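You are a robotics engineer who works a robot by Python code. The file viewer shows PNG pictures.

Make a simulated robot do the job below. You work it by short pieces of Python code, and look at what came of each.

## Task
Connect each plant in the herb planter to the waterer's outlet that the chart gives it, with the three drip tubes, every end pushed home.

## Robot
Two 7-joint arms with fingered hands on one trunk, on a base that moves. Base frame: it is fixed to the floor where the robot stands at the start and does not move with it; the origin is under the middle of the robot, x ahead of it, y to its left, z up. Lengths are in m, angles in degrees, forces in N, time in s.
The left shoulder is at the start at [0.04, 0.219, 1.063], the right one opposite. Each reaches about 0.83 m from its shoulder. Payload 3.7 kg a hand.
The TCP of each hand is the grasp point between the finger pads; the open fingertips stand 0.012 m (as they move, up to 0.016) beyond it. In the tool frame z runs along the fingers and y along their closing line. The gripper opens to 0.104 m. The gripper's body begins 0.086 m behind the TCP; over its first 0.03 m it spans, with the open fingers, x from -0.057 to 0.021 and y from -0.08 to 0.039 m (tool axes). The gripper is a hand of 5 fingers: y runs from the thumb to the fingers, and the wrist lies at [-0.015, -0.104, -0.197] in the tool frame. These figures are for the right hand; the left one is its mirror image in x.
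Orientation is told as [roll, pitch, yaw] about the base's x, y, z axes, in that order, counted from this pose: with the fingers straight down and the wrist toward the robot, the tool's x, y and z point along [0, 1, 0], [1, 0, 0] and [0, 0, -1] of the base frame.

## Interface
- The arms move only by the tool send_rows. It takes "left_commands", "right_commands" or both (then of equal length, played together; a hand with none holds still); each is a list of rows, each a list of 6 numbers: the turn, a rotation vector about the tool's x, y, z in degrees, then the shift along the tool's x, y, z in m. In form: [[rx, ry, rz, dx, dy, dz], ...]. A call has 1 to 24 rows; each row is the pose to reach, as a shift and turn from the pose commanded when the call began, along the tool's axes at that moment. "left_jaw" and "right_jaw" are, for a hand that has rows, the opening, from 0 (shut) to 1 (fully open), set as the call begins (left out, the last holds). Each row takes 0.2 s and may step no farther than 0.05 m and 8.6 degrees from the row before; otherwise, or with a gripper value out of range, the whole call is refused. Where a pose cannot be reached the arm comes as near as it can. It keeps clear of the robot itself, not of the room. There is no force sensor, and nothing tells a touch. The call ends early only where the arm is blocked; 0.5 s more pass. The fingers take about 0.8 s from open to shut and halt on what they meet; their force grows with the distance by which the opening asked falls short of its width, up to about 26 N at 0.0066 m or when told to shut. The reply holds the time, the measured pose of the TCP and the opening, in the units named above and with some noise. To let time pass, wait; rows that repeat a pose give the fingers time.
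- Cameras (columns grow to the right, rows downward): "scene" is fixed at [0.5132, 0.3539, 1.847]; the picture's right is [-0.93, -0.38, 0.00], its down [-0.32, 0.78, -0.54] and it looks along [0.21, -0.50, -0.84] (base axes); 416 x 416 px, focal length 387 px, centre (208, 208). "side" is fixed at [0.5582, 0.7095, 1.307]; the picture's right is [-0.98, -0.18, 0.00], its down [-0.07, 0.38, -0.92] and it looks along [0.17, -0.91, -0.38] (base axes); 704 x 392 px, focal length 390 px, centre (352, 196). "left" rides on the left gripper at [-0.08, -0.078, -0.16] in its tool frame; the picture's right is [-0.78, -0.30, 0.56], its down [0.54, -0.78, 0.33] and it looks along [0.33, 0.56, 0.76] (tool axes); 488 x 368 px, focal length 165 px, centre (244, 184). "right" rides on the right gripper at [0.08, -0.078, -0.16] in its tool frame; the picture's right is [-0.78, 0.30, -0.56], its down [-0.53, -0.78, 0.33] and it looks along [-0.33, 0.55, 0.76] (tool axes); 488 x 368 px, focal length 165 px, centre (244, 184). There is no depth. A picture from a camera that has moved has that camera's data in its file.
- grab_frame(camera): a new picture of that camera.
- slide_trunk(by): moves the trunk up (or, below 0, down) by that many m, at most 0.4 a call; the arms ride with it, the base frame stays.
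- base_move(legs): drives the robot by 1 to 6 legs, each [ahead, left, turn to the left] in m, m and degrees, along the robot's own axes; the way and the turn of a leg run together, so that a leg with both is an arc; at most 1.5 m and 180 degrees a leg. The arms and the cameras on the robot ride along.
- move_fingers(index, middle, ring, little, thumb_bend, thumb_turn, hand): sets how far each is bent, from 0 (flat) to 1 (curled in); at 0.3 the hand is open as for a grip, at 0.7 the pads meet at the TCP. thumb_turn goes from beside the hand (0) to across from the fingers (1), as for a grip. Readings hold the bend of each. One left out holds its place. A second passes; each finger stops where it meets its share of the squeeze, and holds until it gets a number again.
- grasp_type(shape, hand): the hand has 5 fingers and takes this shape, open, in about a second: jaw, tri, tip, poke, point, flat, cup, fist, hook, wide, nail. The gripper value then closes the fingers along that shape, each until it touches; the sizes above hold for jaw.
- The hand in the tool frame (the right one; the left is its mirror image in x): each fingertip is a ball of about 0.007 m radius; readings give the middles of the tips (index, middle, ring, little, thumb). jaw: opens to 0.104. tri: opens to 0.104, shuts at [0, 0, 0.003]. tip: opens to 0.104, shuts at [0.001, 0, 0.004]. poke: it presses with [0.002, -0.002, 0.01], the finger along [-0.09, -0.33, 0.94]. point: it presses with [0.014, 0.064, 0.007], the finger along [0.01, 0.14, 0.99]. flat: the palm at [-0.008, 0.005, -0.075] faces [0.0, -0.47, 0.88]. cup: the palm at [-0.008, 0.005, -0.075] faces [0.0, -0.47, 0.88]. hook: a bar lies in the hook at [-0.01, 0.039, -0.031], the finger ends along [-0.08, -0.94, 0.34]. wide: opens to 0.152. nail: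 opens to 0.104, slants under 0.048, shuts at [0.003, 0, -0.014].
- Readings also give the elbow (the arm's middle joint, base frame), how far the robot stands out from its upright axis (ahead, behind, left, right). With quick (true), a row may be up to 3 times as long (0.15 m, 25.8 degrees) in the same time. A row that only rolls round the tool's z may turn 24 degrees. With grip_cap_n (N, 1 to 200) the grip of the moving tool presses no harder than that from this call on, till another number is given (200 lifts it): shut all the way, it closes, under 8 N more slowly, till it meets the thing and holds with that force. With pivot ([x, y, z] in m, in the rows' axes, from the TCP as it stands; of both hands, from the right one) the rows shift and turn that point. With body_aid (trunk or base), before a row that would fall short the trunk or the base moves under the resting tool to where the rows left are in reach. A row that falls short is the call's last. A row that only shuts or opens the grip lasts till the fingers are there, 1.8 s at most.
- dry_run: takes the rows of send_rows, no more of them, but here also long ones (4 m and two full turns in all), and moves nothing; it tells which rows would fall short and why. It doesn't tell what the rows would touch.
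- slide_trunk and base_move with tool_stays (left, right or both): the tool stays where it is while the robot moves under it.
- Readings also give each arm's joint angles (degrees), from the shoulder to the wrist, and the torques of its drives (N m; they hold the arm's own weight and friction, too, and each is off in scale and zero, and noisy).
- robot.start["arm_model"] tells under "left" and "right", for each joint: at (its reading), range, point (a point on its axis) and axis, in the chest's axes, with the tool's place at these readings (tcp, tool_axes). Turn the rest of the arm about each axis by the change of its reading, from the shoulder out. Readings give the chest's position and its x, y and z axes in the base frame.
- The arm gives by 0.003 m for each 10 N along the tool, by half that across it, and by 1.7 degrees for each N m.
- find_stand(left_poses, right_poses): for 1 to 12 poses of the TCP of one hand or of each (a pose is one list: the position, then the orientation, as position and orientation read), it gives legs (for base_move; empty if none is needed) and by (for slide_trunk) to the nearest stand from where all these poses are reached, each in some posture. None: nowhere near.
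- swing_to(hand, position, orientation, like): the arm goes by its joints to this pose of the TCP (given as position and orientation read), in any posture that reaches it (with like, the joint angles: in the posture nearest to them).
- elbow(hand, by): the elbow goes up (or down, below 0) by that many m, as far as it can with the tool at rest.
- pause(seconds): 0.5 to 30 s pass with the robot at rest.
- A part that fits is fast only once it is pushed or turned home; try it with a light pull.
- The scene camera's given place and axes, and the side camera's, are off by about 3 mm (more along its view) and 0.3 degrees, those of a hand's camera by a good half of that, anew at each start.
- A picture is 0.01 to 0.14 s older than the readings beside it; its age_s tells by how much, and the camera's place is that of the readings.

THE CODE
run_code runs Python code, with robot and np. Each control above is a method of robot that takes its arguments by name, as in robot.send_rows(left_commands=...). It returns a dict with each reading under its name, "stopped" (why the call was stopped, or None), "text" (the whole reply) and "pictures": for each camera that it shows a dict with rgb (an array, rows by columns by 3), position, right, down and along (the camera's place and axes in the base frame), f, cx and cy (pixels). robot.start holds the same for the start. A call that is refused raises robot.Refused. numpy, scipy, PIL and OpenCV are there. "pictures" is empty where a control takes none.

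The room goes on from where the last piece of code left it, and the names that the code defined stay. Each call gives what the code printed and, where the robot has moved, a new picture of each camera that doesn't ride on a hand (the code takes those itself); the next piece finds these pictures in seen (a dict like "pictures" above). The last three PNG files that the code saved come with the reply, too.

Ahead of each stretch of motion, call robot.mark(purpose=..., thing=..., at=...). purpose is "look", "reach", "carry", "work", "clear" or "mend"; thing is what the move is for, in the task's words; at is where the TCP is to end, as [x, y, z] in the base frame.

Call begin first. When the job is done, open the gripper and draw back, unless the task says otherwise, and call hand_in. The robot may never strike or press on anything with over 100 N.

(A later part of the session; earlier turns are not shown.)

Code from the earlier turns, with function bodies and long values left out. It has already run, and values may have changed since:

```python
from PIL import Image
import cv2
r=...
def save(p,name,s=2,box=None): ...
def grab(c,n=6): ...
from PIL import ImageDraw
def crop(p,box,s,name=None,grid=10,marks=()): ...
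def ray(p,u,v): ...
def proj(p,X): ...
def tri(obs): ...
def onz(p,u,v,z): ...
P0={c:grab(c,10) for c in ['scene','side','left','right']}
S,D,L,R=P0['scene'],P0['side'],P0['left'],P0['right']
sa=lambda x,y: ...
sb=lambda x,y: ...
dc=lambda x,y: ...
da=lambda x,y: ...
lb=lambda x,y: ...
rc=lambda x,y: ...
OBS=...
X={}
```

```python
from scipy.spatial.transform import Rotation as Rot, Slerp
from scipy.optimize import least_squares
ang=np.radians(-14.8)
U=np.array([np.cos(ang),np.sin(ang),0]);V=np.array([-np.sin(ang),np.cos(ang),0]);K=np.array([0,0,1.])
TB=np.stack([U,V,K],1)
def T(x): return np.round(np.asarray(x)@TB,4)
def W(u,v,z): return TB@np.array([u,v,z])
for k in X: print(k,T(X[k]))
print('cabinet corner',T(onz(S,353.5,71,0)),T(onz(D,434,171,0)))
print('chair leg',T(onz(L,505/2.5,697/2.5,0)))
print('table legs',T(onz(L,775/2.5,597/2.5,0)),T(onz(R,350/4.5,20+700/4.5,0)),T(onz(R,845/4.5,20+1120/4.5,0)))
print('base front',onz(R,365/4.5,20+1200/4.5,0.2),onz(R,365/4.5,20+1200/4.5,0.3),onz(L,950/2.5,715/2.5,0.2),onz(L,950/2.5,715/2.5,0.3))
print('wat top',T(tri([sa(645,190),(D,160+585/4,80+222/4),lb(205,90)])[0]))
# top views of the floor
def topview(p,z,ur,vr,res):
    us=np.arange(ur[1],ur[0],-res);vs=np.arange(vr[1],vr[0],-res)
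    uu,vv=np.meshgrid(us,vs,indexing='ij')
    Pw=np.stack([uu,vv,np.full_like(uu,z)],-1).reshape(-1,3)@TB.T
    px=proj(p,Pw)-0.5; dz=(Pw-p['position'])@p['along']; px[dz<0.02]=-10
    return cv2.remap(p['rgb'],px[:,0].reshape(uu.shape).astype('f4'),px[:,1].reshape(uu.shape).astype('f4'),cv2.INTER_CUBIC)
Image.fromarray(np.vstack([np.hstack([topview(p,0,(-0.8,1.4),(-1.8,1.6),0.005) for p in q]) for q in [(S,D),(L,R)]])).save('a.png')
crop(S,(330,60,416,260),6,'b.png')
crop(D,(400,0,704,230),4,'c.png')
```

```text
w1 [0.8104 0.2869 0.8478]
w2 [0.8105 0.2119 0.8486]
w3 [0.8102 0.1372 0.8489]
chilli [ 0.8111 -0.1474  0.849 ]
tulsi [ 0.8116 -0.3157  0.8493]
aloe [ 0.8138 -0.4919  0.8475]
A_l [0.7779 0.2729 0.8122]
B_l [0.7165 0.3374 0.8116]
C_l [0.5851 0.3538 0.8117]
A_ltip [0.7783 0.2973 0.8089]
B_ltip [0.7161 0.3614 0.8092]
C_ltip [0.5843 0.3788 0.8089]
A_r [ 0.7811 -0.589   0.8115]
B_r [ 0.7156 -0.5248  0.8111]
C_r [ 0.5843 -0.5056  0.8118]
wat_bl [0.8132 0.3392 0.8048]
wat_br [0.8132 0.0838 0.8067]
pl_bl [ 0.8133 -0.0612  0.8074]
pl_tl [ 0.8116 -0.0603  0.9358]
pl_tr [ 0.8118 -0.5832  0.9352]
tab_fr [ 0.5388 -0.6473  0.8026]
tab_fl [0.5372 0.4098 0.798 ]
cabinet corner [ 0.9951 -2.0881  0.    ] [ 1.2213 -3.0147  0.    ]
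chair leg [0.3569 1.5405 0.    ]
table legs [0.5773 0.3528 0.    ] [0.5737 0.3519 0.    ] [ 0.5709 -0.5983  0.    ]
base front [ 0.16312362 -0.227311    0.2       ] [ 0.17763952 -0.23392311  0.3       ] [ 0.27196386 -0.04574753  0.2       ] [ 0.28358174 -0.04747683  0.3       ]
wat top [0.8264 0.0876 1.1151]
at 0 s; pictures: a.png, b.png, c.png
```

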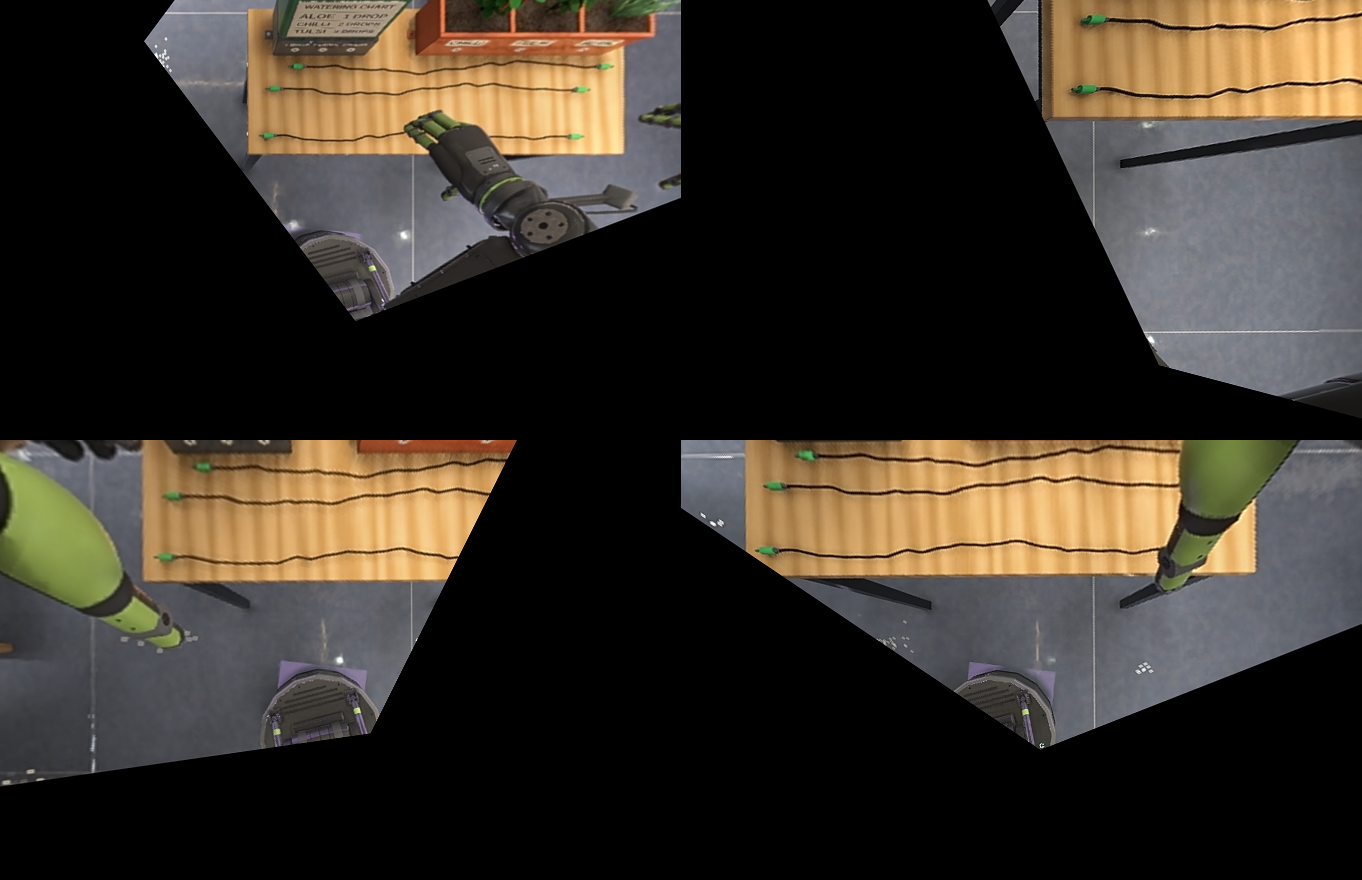

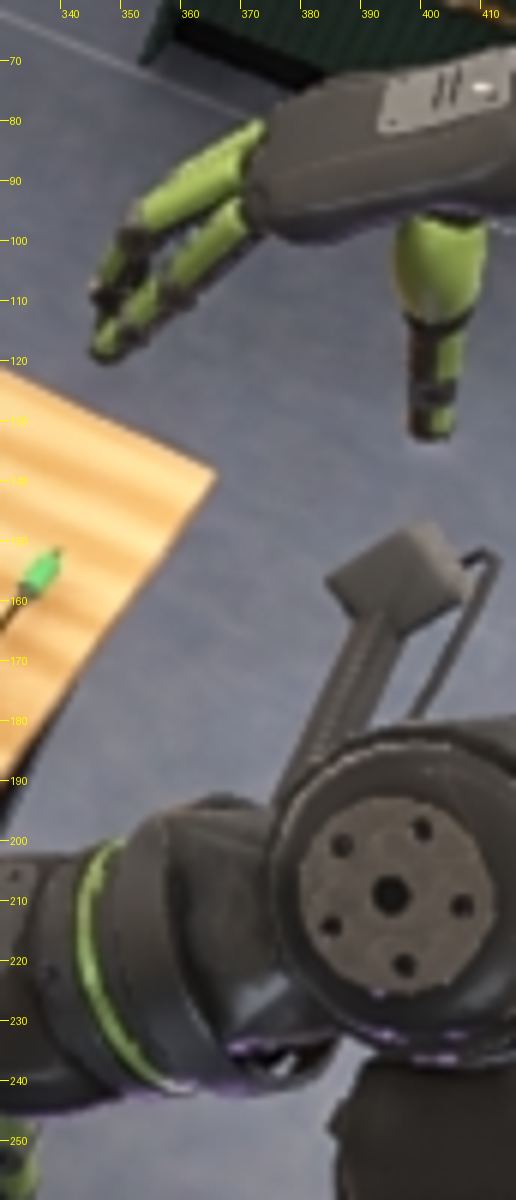

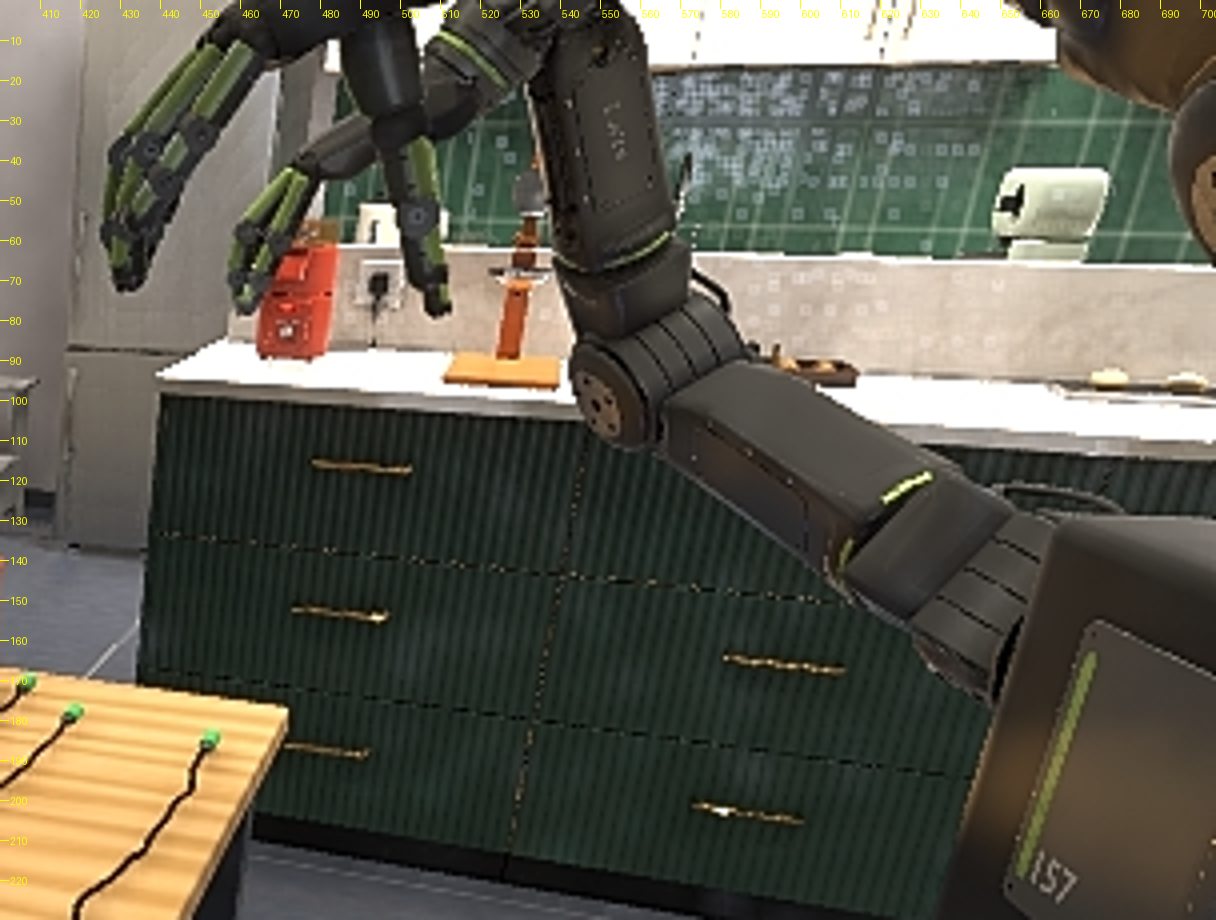

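```python
AM=robot.start['arm_model']
R0=np.array([[0,1,0],[1,0,0],[0,0,-1.]]).T
def o2R(o): return Rot.from_euler('xyz',o,degrees=True).as_matrix()@R0
def R2o(Rm): return Rot.from_matrix(Rm@R0.T).as_euler('xyz',degrees=True)
def rod(a,t):
    Kx=np.array([[0,-a[2],a[1]],[a[2],0,-a[0]],[-a[1],a[0],0]]);return np.eye(3)+np.sin(t)*Kx+(1-np.cos(t))*Kx@Kx
MD={}
for h in AM:
    m=AM[h];ax=np.array(m['axis']);ax/=np.linalg.norm(ax,axis=1)[:,None]
    MD[h]=dict(at=np.array(m['at']),rng=np.array(m['range']),pt=np.array(m['point']),ax=ax,tcp=np.array(m['tcp']),R=Rot.from_matrix(np.array(m['tool_axes']).T).as_matrix())
def fk(h,q,full=False):
    m=MD[h];Rm=np.eye(3);t=np.zeros(3);pts=[];axs=[]
    for i in range(7):
        pts.append(Rm@m['pt'][i]+t);axs.append(Rm@m['ax'][i])
        Ri=rod(m['ax'][i],np.radians(q[i]-m['at'][i]));t=Rm@(m['pt'][i]-Ri@m['pt'][i])+t;Rm=Rm@Ri
    if full: return Rm@m['tcp']+t,Rm@m['R'],np.array(pts),np.array(axs)
    return Rm@m['tcp']+t,Rm@m['R']
def ik(h,p,Rt,q0,n=60,wc=0.0):
    m=MD[h];q=np.array(q0,float);lo,hi=m['rng'].T;mid=(lo+hi)/2;half=(hi-lo)/2
    for it in range(n):
        pp,Rr,pts,axs=fk(h,q,True)
        e=np.r_[p-pp,0.3*Rot.from_matrix(Rt@Rr.T).as_rotvec()]
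        J=np.vstack([np.cross(axs,pp-pts).T,0.3*axs.T])
        Ji=J.T@np.linalg.inv(J@J.T+1e-4*np.eye(6))
        dq=Ji@e
        if wc and it<n-8:
            g=-((q-mid)/half)**5*wc; dq+=(np.eye(7)-Ji@J)@g
        elif np.linalg.norm(e)<1e-5: break
        s=np.abs(dq).max()
        if s>0.3: dq*=0.3/s
        q=np.clip(q+np.degrees(dq),lo,hi)
    return q,np.linalg.norm(e),np.min(np.minimum(q-lo,hi-q))
def toolR(h,a,th,roll=0):
    # a: plug's direction; index side leads; roll about a
    a=np.asarray(a,float);a=a/np.linalg.norm(a);t=np.radians(th)
    dn=-K+a*(a@K);dn/=np.linalg.norm(dn)
    z=np.sin(t)*a+np.cos(t)*dn;x=np.cos(t)*a-np.sin(t)*dn
    if h=='left': x=-x
    return rod(a,np.radians(roll))@np.stack([x,np.cross(z,x),z],1)
def chest(bu,bv,hd,z):
    return W(bu,bv,z),rod(K,np.radians(hd-14.8))
def evalstand(h,st,poses,q0):
    c,Rc=chest(*st);out=[];q=q0
    for p,Rt in poses:
        q,e,mg=ik(h,Rc.T@(p-c),Rc.T@Rt,q,40,0.3)
        el=T(Rc@fk(h,q,True)[2][3]+c)
        out.append((q,e,mg,el))
    return out
TH=35
posesR=[(W(0.7165,0.3374,0.87),toolR('right',V,TH)),(W(0.7165,0.3374,0.816),toolR('right',V,TH)),(W(0.74,0.24,0.87),toolR('right',U+V,TH)),(W(0.795,0.137,0.852),toolR('right',U,TH)),
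 (W(0.74,0.24,0.87),toolR('right',U+V,TH)),(W(0.778,0.273,0.816),toolR('right',V,TH,-15)),(W(0.74,0.24,0.87),toolR('right',U+V,TH)),(W(0.795,0.212,0.852),toolR('right',U,TH)),(W(0.68,0.3,0.87),toolR('right',U+V,TH)),(W(0.585,0.354,0.816),toolR('right',V,TH)),(W(0.68,0.3,0.87),toolR('right',U+V,TH)),(W(0.795,0.287,0.852),toolR('right',U,TH))]
import time;t0=time.time()
for st in [(0.2,0.2,0,1.06),(0.2,0.35,0,1.06),(0.2,0.5,0,1.06),(0.2,0.35,0,1.2),(0.2,0.5,0,1.2),(0.2,0.35,14.8,1.2),(0.2,0.5,-15,1.2)]:
    o=evalstand('right',st,posesR,MD['right']['at'])
    print(st,'maxerr',round(max(x[1] for x in o),4),'margin',round(min(x[2] for x in o),1))
    for i in (1,3,5,9,11): print('   ',np.round(o[i][0]),o[i][3])
print(time.time()-t0)
```

```text
(0.2, 0.2, 0, 1.06) maxerr 0.0581 margin 0.0
    [  81.   13.  -95.   93. -142.   51.  -69.] [ 0.5475 -0.0714  1.0085]
    [ 102.    1. -119.   76. -111.   95.   -3.] [ 0.5512 -0.0024  1.1172]
    [  67.   22.  -82.   93. -160.   46.  -82.] [ 0.5164 -0.1195  0.9451]
    [  87.    9. -105.  116. -151.   68.  -43.] [ 0.5543 -0.047   1.0373]
    [  90.  -23. -108.   35. -120.  100.  -17.] [0.5232 0.1242 1.0531]
(0.2, 0.35, 0, 1.06) maxerr 0.0 margin 10.0
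    [  69.   39.  -81.  108. -137.   50.  -90.] [ 0.4817 -0.0508  0.9702]
    [ 103.   26. -119.   93. -122.   92.   -7.] [0.5269 0.0109 1.1171]
    [  55.   43.  -66.  101. -145.   37. -106.] [ 0.4429 -0.0718  0.9288]
    [  63.   42.  -84.  134. -154.   67.  -71.] [ 0.4627 -0.0636  0.9503]
    [ 102.    1. -119.   76. -111.   95.   -3.] [0.5512 0.1475 1.1172]
(0.2, 0.5, 0, 1.06) maxerr 0.0 margin 7.6
    [  68.   61.  -79.  108. -115.   36. -115.] [0.3976 0.0142 1.0006]
    [  96.   50. -109.   96. -136.   87.  -24.] [0.4574 0.0528 1.0789]
    [  78.   63.  -98.   96. -109.   11. -128.] [0.3954 0.0084 1.0266]
    [  51.   74.  -70.  136. -137.   42.  -93.] [ 0.3243 -0.0175  1.0017]
    [ 103.   26. -119.   93. -122.   92.   -7.] [0.5269 0.1607 1.1166]
(0.2, 0.35, 0, 1.2) maxerr 0.0385 margin 0.0
    [  42.   32.  -67.   94. -150.   41. -103.] [ 0.4322 -0.0179  0.9988]
    [  84.   22. -120.   82. -135.   85.   -1.] [0.5375 0.0317 1.1621]
    [  32.   31.  -50.   84. -149.   25. -127.] [ 0.3973 -0.0176  0.9703]
    [  21.   34.  -60.  118. -164.   54.  -97.] [ 0.3446 -0.0307  0.9499]
    [  82.   -2. -119.   64. -126.   90.   -0.] [0.5503 0.1637 1.1464]
(0.2, 0.5, 0, 1.2) maxerr 0.0499 margin 0.0
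    [  49.   53.  -78.   94. -126.   23. -118.] [0.3975 0.04   1.0712]
    [  80.   44. -112.   86. -146.   76.  -13.] [0.4759 0.077  1.1517]
    [  59.   53.  -95.   79. -120.   -4. -125.] [0.4151 0.0404 1.0953]
    [   3.   54.  -36.  120. -146.   37. -118.] [0.2648 0.0333 1.0059]
    [  84.   22. -120.   82. -135.   86.   -1.] [0.5374 0.1815 1.1616]
(0.2, 0.35, 14.8, 1.2) maxerr 0.1057 margin 0.0
    [  18.   41.  -40.  106. -156.   46. -106.] [ 0.433  -0.0204  0.9721]
    [  83.   44. -118.   97. -139.   91.    5.] [0.5767 0.0119 1.1624]
    [   8.   38.  -22.   97. -152.   29. -130.] [ 0.3955 -0.0177  0.9512]
    [  16.   50.  -60.  129. -164.   56.  -75.] [ 0.4183 -0.0575  0.9954]
    [  86.   17. -122.   81. -123.   94.   12.] [0.6089 0.1543 1.1669]
(0.2, 0.5, -15, 1.2) maxerr 0.0127 margin 0.0
    [  68.   32. -100.   80. -106.   17. -130.] [0.3899 0.0661 1.0933]
    [  82.   20. -116.   68. -140.   69.  -19.] [0.4475 0.1148 1.149 ]
    [  76.   27. -121.   62. -125.  -14. -105.] [0.4174 0.0836 1.1199]
    [  36.   46.  -70.  110. -140.   35. -117.] [0.2654 0.035  1.0171]
    [  82.    1. -118.   64. -134.   79.  -11.] [0.4864 0.2108 1.146 ]
1.2562165260314941
at 0 s; pictures: none, as the robot has not moved
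```

```python
def rd(n=5):
    rs=[robot.grab_frame(camera='right') for _ in range(n)]
    out={}
    for h in ('left','right'):
        out[h]=dict(p=np.mean([r[h+'_position'] for r in rs],0),R=Rot.from_matrix([o2R(r[h+'_orientation']) for r in rs]).mean().as_matrix(),
          tips=np.mean([r[h+'_fingertips'] for r in rs],0),w=np.mean([r[h+'_grip_width'] for r in rs]),q=np.mean([r[h+'_joint angles'] for r in rs],0),
          tq=np.mean([r[h+'_joint torques'] for r in rs],0),bend=rs[-1][h+'_bend'],el=np.array(rs[-1][h+'_elbow']),sd=np.std([r[h+'_position'] for r in rs],0),tsd=np.std([r[h+'_fingertips'] for r in rs],0).mean())
    out['c']=np.mean([r['chest position'] for r in rs],0);out['Rc']=np.mean([r['chest axes'] for r in rs],0).T;out['base']=rs[-1]['robot x, y, heading'];out['t']=rs[-1]['t']
    return out
s=rd(8);print(s['right']['sd'],s['right']['tsd'],s['base'])
def leg_to(bu,bv,hd):
    x,y,h=rd(2)['base'];tgt=W(bu,bv,0);dh=hd-14.8-h
    d=rod(K,-np.radians(h+dh/2))@(tgt-np.array([x,y,0]))
    w=np.radians(dh)/2;d=d/(np.sin(w)/w if abs(w)>1e-6 else 1)
    return [round(float(d[0]),3),round(float(d[1]),3),round(float(dh),1)]
lg=leg_to(0.19,0.45,0);print(lg)
robot.mark(purpose='reach',thing='middle drip tube, waterer end',at=X['B_l'].round(3).tolist())
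r=robot.base_move(legs=[lg]);print(r['text'])
print(T(r['chest position']))
```

```text
Traceback (most recent call last):
  File "code7", line 10, in <module>
    s=rd(8);print(s['right']['sd'],s['right']['tsd'],s['base'])
  File "code7", line 5, in rd
    out[h]=dict(p=np.mean([r[h+'_position'] for r in rs],0),R=Rot.from_matrix([o2R(r[h+'_orientation']) for r in rs]).mean().as_matrix(),
                           ~^^^^^^^^^^^^^^^
KeyError: 'left_position'
at 0 s; pictures: none, as the robot has not moved
```

```python
r=robot.grab_frame(camera='right');print(r.keys());print(r['text'])
r=robot.dry_run(right_commands=[[0,0,0,0,0,0.01]]);print(r.keys());print(r['text'])
print([a for a in dir(robot) if not a.startswith('_')])
ps=[robot.grab_frame(camera='right')['pictures']['right'] for _ in range(6)]
for p in ps: print(p['position'],p['along'],p['right'],p['age_s'])
```

```text
dict_keys(['stopped', 'text', 'taken', 'pictures'])
taken
dict_keys(['stopped', 'text', 'every row is in reach', 'right fingertips at the last pose, as now bent (base frame)', 'pictures'])
every row is in reach
right fingertips at the last pose, as now bent (base frame): [[0.467, -0.377, 1.196], [0.468, -0.394, 1.195], [0.468, -0.411, 1.199], [0.466, -0.426, 1.218], [0.35, -0.383, 1.197]]
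['Refused', 'start']
[ 0.3328 -0.3046  1.3689] [ 0.5546 -0.3342 -0.762 ] [ 0.2955 -0.7769  0.5559] 0.084
[ 0.3328 -0.3046  1.3689] [ 0.5546 -0.3342 -0.762 ] [ 0.2955 -0.7769  0.5559] 0.084
[ 0.3328 -0.3046  1.3689] [ 0.5546 -0.3342 -0.762 ] [ 0.2955 -0.7769  0.5559] 0.084
[ 0.3328 -0.3046  1.3689] [ 0.5546 -0.3342 -0.762 ] [ 0.2955 -0.7769  0.5559] 0.084
[ 0.3328 -0.3046  1.3689] [ 0.5546 -0.3342 -0.762 ] [ 0.2955 -0.7769  0.5559] 0.084
[ 0.3328 -0.3046  1.3689] [ 0.5546 -0.3342 -0.762 ] [ 0.2955 -0.7769  0.5559] 0.084
at 0 s; pictures: scene, side
```

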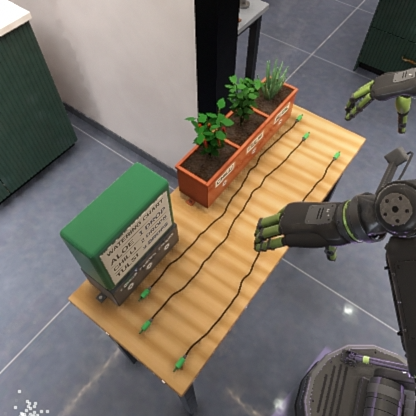

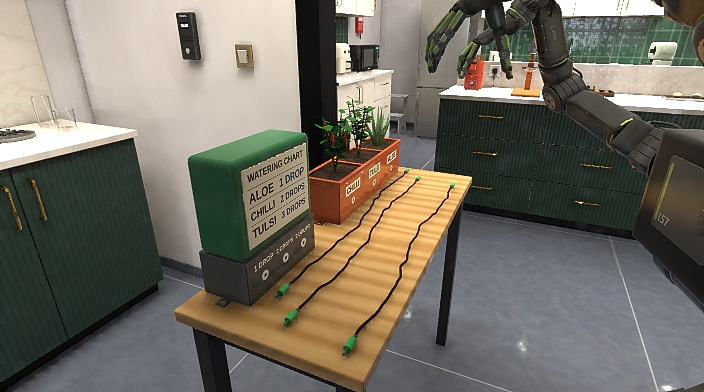

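```python
LAST=dict(robot.start);LOG=[];FT=[]
def upd(r):
    global LAST
    LAST={**LAST,**{k:v for k,v in r.items() if k!='pictures'}};LOG.append(LAST)
    for h in ('left','right'):
        if h+'_fingertips' in r: FT.append((h,r[h+'_shape'],r[h+'_bend'],np.array(r[h+'_fingertips']),r[h+'_grip_width']))
    return r
def meas(h): return np.array(LAST[h+'_position']),o2R(LAST[h+'_orientation'])
def leg_to(bu,bv,hd):
    x,y,h=LAST['robot x, y, heading'];tgt=W(bu,bv,0);dh=hd-14.8-h
    d=rod(K,-np.radians(h+dh/2))@(tgt-np.array([x,y,0]))
    w=np.radians(dh)/2;d=d/(np.sin(w)/w if abs(w)>1e-6 else 1)
    return [round(float(d[0]),3),round(float(d[1]),3),round(float(dh),1)]
lg=leg_to(0.19,0.45,0);print(lg)
robot.mark(purpose='reach',thing='middle drip tube, waterer end',at=X['B_l'].round(3).tolist())
r=upd(robot.base_move(legs=[lg]));print(r['text'])
print(T(r['chest position']))
```

```text
[0.245, 0.425, -14.9]
t: 3.4
left_position: [0.7742, 0.2784, 1.257]
left_orientation: [0.0, 0.1, -14.4]
left_grip_width: 0.1037
left_shape: jaw
left_bend: [0.3, 0.3, 0.3, 0.3, 0.3, 0.97]
left_fingertips: [[-0.006, 0.0587, 0.0034], [0.0116, 0.059, 0.0041], [0.0281, 0.0606, 0.0002], [0.043, 0.0572, -0.019], [0.0004, -0.0585, 0.0027]]
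left_joint angles: [141.8, 7.1, -96.9, 56.5, -74.9, 94.0, -130.8]
left_joint torques: [8.69, 1.37, 4.71, -2.87, -0.45, -0.35, -0.04]
left_elbow: [0.5832, 0.5626, 1.3097]
right_position: [0.5946, -0.0842, 1.2092]
right_orientation: [0.0, 0.1, -14.6]
right_grip_width: 0.1037
right_shape: jaw
right_bend: [0.3, 0.3, 0.3, 0.3, 0.3, 0.97]
right_fingertips: [[0.006, 0.0573, 0.0023], [-0.0108, 0.0588, 0.0045], [-0.0284, 0.0593, -0.0001], [-0.0422, 0.0575, -0.0193], [0.0, -0.0589, 0.0023]]
right_joint angles: [120.9, 61.0, -59.2, 87.3, -94.6, 115.3, -155.5]
right_joint torques: [9.3, -4.51, 4.01, -0.56, -0.17, -0.76, 0.02]
right_elbow: [0.3434, -0.1265, 1.1562]
trunk travel left (down, up): [-0.3, 0.171]
robot x, y, heading: [0.2938, 0.3862, -14.5]
stands out: [0.569, 0.398, 0.308, 0.56]
chest position: [0.2944, 0.3877, 1.0617]
chest axes: [[0.9678, -0.2516, -0.0017], [0.2516, 0.9678, 0.0012], [0.0013, -0.0016, 1.0]]
[0.1856 0.45   1.0617]
at 3 s; pictures: scene, side
```

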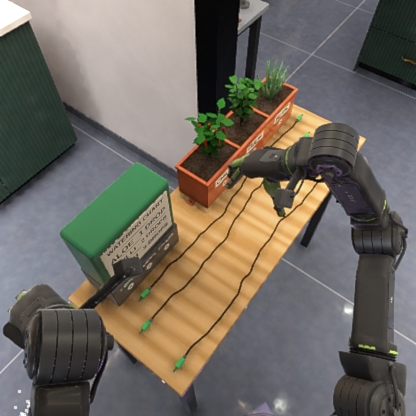

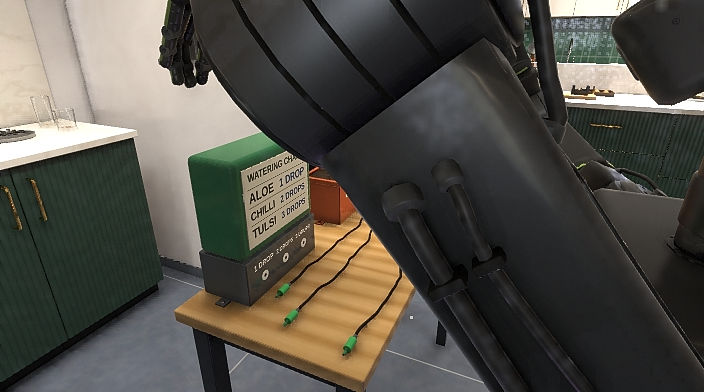

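```python
P1={c:grab(c,8) for c in ['scene','side','left','right']}
def around(p,Xs,m,s,name,marks=True,grid=10):
    px=np.atleast_2d(proj(p,np.array(Xs)));H,Wd=p['rgb'].shape[:2]
    box=(max(0,int(px[:,0].min()-m)),max(0,int(px[:,1].min()-m)),min(Wd,int(px[:,0].max()+m)),min(H,int(px[:,1].max()+m)))
    if s is None: s=min(1100/(box[2]-box[0]),1100/(box[3]-box[1]))
    print(name,box,s)
    return crop(p,box,s,name,grid,marks=px if marks else ())
ks=['w1','w2','w3','A_l','B_l','C_l']
around(P1['left'],[X[k] for k in ks],30,6,'a.png')
around(P1['right'],[X[k] for k in ks],30,6,'b.png')
save(P1['right'],'c.png',2.5)
```

```text
a.png (320, 115, 433, 286) 6
b.png (27, 113, 218, 223) 6
at 3 s; pictures: a.png, b.png, c.png
```

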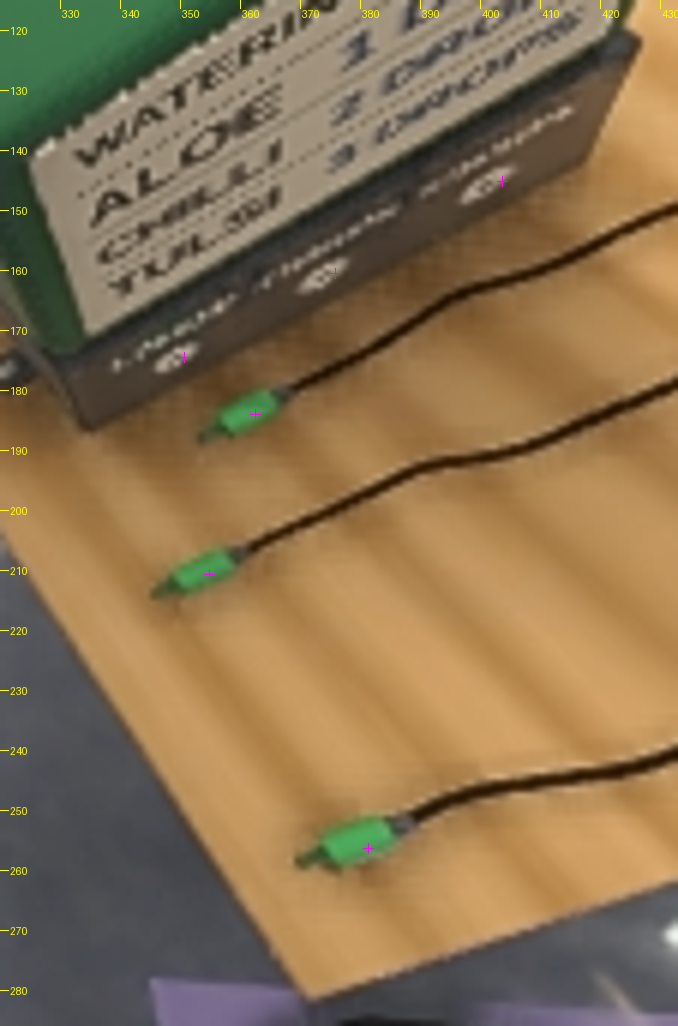

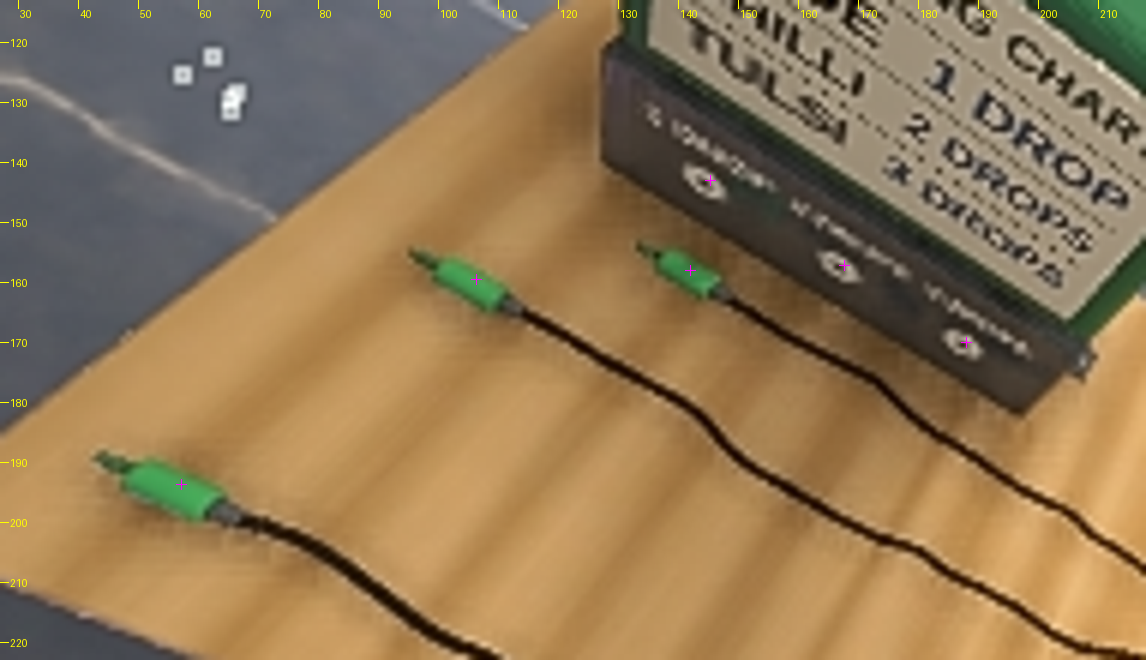

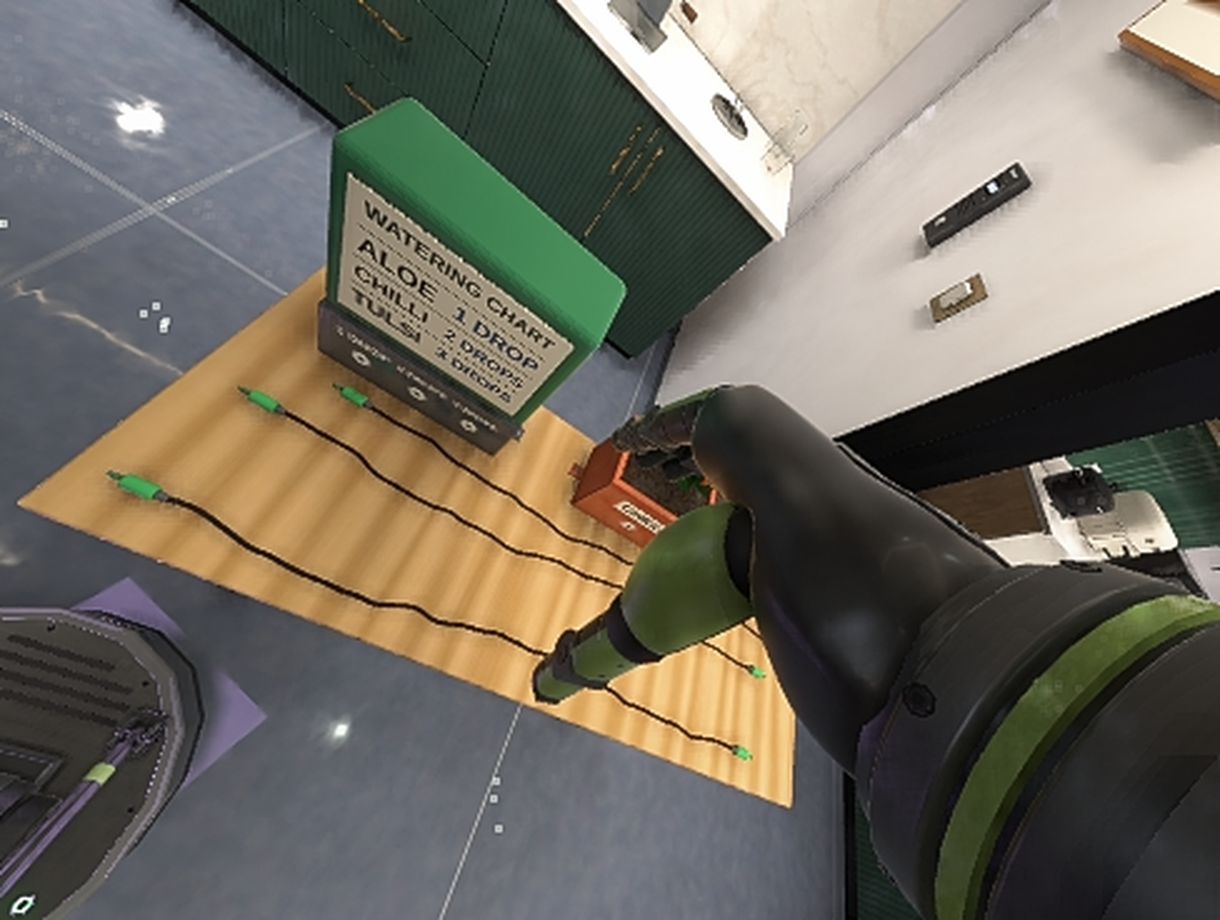

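```python
from scipy.ndimage import gaussian_filter
def rays_box(p,box,ss):
    us=box[0]+(np.arange((box[2]-box[0])*ss)+.5)/ss;vs=box[1]+(np.arange((box[3]-box[1])*ss)+.5)/ss
    uu,vv=np.meshgrid(us,vs)
    d=p['along']+p['right']*((uu-p['cx'])/p['f'])[...,None]+p['down']*((vv-p['cy'])/p['f'])[...,None]
    return d/np.linalg.norm(d,axis=-1,keepdims=True)
def hit_cyl(o,d,c,a,r,s0,s1):
    oc=o-c;oa=oc@a;da=d@a;op=oc-oa*a;dp=d-da[...,None]*a
    A=(dp*dp).sum(-1);B=dp@op;C=op@op-r*r;disc=B*B-A*C;ok=disc>0;sq=np.sqrt(np.maximum(disc,0))
    t0=(-B-sq)/A;t1=(-B+sq)/A
    da_=np.where(np.abs(da)<1e-9,1e-9,da);ta=(s0-oa)/da_;tb=(s1-oa)/da_;tl=np.minimum(ta,tb);th=np.maximum(ta,tb)
    te=np.maximum(t0,tl);ok&=te<np.minimum(t1,th)
    cap=tl>t0
    n=(op+te[...,None]*dp)/r
    return np.where(ok,te,np.inf),cap,n
def down(img,ss,sig):
    img=cv2.GaussianBlur(img.astype('f4'),(0,0),sig*ss) if sig>0 else img.astype('f4')
    return cv2.resize(img,(img.shape[1]//ss,img.shape[0]//ss),interpolation=cv2.INTER_AREA)
DIM=dict(rb=0.007,Lb=0.028,rs=0.003,Ls=0.012,rc=0.004,Lc=0.008)
def plug_layers(p,d,c,a,dim,ss,sig,tube=0.012):
    o=p['position'];hb=dim['Lb']/2
    parts=[(dim['rb'],-hb,hb),(dim['rs'],hb,hb+dim['Ls']),(dim['rc'],-hb-dim['Lc'],-hb),(0.0025,-hb-dim['Lc']-tube,-hb-dim['Lc'])]
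    hs=[hit_cyl(o,d,c,a,*q) for q in parts];ts=np.stack([h[0] for h in hs]);w=ts.argmin(0);any_=np.isfinite(ts.min(0))
    e1=np.cross(a,K);e1/=np.linalg.norm(e1);e2=np.cross(e1,a)
    Ls=[]
    for i,h in enumerate(hs):
        m=any_&(w==i)
        if i==0:
            sd=m&~h[1];Ls+=[sd,m&h[1],sd*(h[2]@e1),sd*(h[2]@e2)]
        else: Ls.append(m)
    return [down(x,ss,sig) for x in Ls],down(any_,ss,sig)
def plug_res(p,box,d,c,a,dim,ss=6,sig=0.5,mask=None,ret=False):
    Ls,al=plug_layers(p,d,c,a,dim,ss,sig)
    im=p['rgb'][box[1]:box[3],box[0]:box[2]].astype(float);H,Wd=al.shape
    yy,xx=np.mgrid[-1:1:H*1j,-1:1:Wd*1j]
    B=np.stack(Ls+[(1-al)*b for b in (1,xx,yy,xx*xx,xx*yy,yy*yy)],-1).reshape(H*Wd,-1)
    y=im.reshape(-1,3);w=np.ones(H*Wd) if mask is None else mask.ravel()*1.
    co=np.linalg.solve((B*w[:,None]).T@B+1e-4*np.eye(B.shape[1]),(B*w[:,None]).T@y)
    if ret: return (B@co).reshape(H,Wd,3),co
    return ((B@co-y)*w[:,None]).ravel()
def dirv(yaw,pitch): return np.cos(pitch)*(np.cos(yaw)*U+np.sin(yaw)*V)+np.sin(pitch)*K
def plug_box(p,c,a,m=4):
    px=proj(p,np.array([c+a*0.028,c-a*0.024]));return (int(px[:,0].min()-m),int(px[:,1].min()-m),int(px[:,0].max()+m+1),int(px[:,1].max()+m+1))
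views=[(P0['side'],'C_l'),(P0['side'],'B_l'),(P1['right'],'C_l'),(P1['right'],'B_l'),(P1['left'],'C_l'),(P0['scene'],'C_l'),(P0['scene'],'B_l')]
ims=[]
for p,k in views:
    c0=X[k].copy();c0[2]=0.811;box=plug_box(p,c0,V);d=rays_box(p,box,6)
    def f(x):
        dim=dict(zip(DIM,x[3:9]*1e-3));return plug_res(p,box,d,c0+U*x[0]*1e-3+V*x[1]*1e-3,dirv(np.pi/2+x[2]*0.02,0),dim,6,abs(x[9]))
    x0=np.r_[0,0,0,np.array(list(DIM.values()))*1e3,0.5]
    def jac(x):
        hs=np.r_[.3,.3,.5,.3,.5,.3,.5,.3,.5,.05];return np.stack([(f(x+np.eye(len(x))[i]*hs[i])-f(x-np.eye(len(x))[i]*hs[i]))/(2*hs[i]) for i in range(len(x))],1)
    so=least_squares(f,x0,jac,max_nfev=25);print(k,np.round(so.x,2),np.sqrt(np.mean(so.fun**2)).round(2))
```

```text
C_l [-1.49  1.86  3.06  9.03 24.07  4.84 11.02  3.57 13.8   0.82] 12.87
B_l [-2.47  1.36  3.15  9.53 25.6   5.39 10.52  3.87 13.29  0.78] 13.15
C_l [-2.84 -0.67  1.24  8.83 24.53  2.49 13.74  4.46 10.5   0.41] 10.85
B_l [-3.51 -1.44  0.83  7.61 27.44  2.97 12.97  3.89 12.11  0.4 ] 10.39
C_l [ 1.79  3.15 -5.5  11.46 26.47  0.87 12.44  0.3  12.17  1.2 ] 17.24
C_l [-1.22  1.67  1.38 11.42 25.04  0.32 11.69  3.15 14.41  0.98] 8.0
B_l [-1.39 -1.59  1.09  8.22 25.78  4.06 14.41  4.59 12.99  0.68] 8.31
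at 3 s; pictures: none, as the robot has not moved
```

```python
def tile(ims,name,s=14,nc=4):
    ims=[cv2.resize(np.clip(i,0,255).astype('u1'),None,fx=s,fy=s,interpolation=cv2.INTER_NEAREST) for i in ims]
    H=max(i.shape[0] for i in ims)+4;Wd=max(i.shape[1] for i in ims)+4;nr=(len(ims)+nc-1)//nc
    out=np.zeros((H*nr,Wd*nc,3),'u1')
    for k,i in enumerate(ims): out[(k//nc)*H:(k//nc)*H+i.shape[0],(k%nc)*Wd:(k%nc)*Wd+i.shape[1]]=i
    Image.fromarray(out).save(name)
ims=[]
for p,k in views[:6]:
    c0=X[k].copy();c0[2]=0.811;box=plug_box(p,c0,V);d=rays_box(p,box,6)
    m,co=plug_res(p,box,d,c0,V,DIM,ret=True)
    ims+=[p['rgb'][box[1]:box[3],box[0]:box[2]],m]
tile(ims,'a.png',11)
```

```text
at 3 s; pictures: a.png
```

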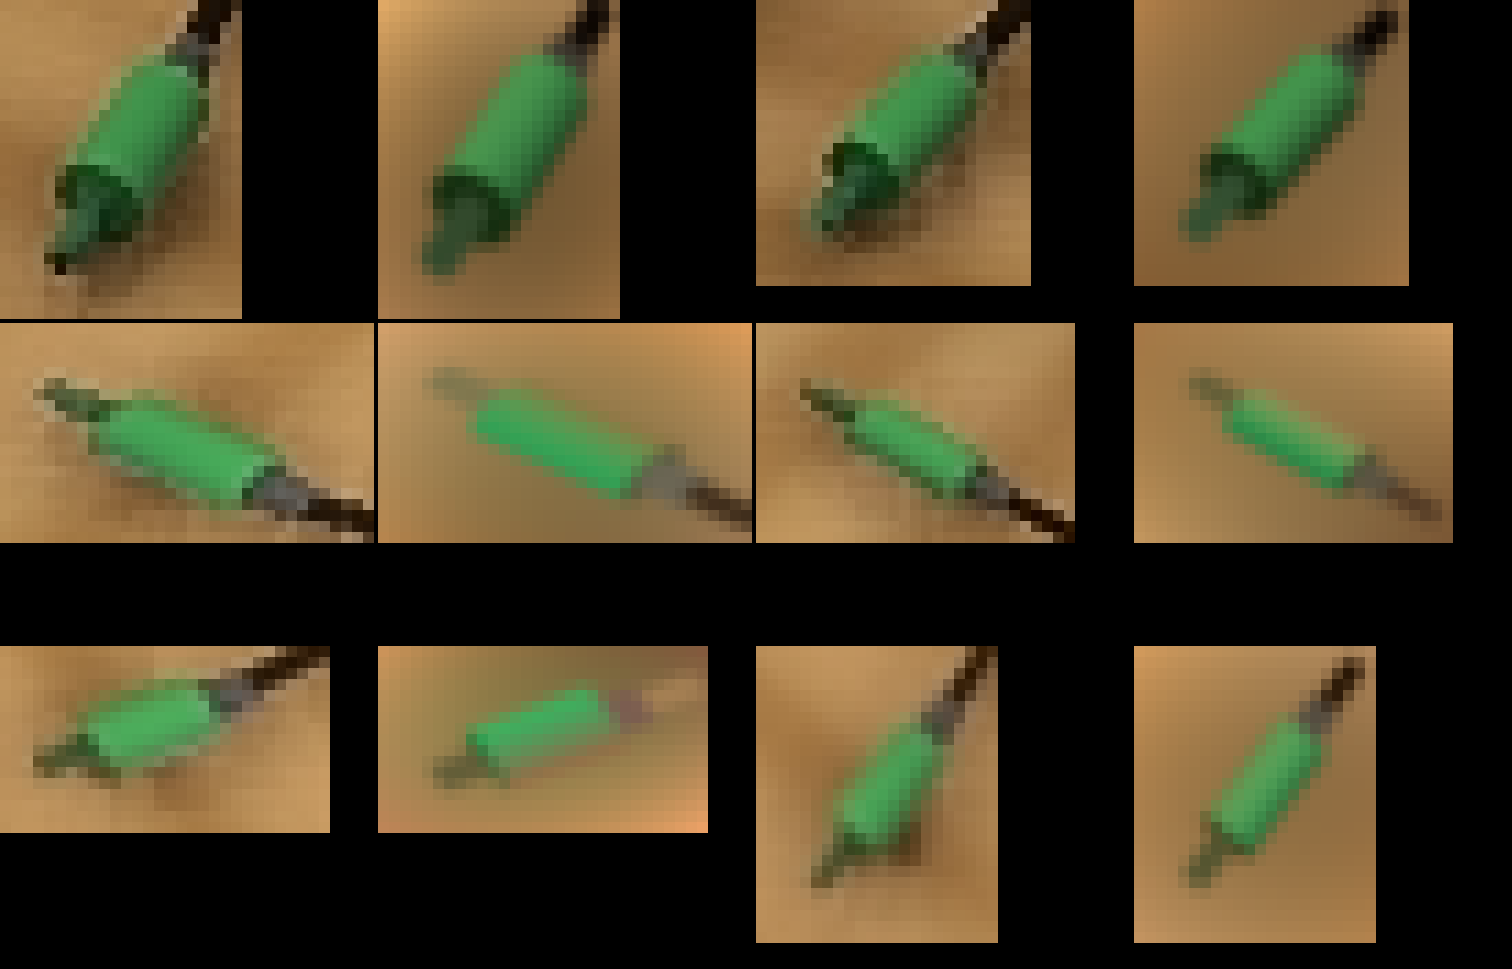

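```python
robot.mark(purpose='reach',thing='middle drip tube, waterer end',at=X['B_l'].round(3).tolist())
r=upd(robot.grasp_type(shape='tip',hand='right'))
print('\n'.join(l for l in r['text'].split('\n') if l.startswith('right')))
p=grab('right',4);save(p,'a.png',2.5)
q=grab('scene',4);crop(q,(210,110,370,230),7,'b.png')
q=grab('left',4);save(q,'c.png',2.5)
```

```text
right_position: [0.5938, -0.0843, 1.2082]
right_orientation: [0.1, 0.1, -14.6]
right_grip_width: 0.0978
right_shape: tip
right_bend: [0.31, 0.92, 0.94, 0.93, 0.33, 0.97]
right_fingertips: [[-0.0002, 0.0585, 0.0019], [-0.0089, -0.0027, -0.0456], [-0.0255, -0.0069, -0.0528], [-0.0362, -0.0095, -0.0561], [0.0, -0.0589, 0.0023]]
right_joint angles: [120.9, 61.1, -59.2, 87.4, -94.6, 115.3, -155.5]
right_joint torques: [9.58, -5.04, 3.77, -0.74, -0.22, -0.79, 0.04]
right_elbow: [0.3434, -0.1265, 1.1562]
at 11 s; pictures: scene, side, a.png, b.png, c.png
```

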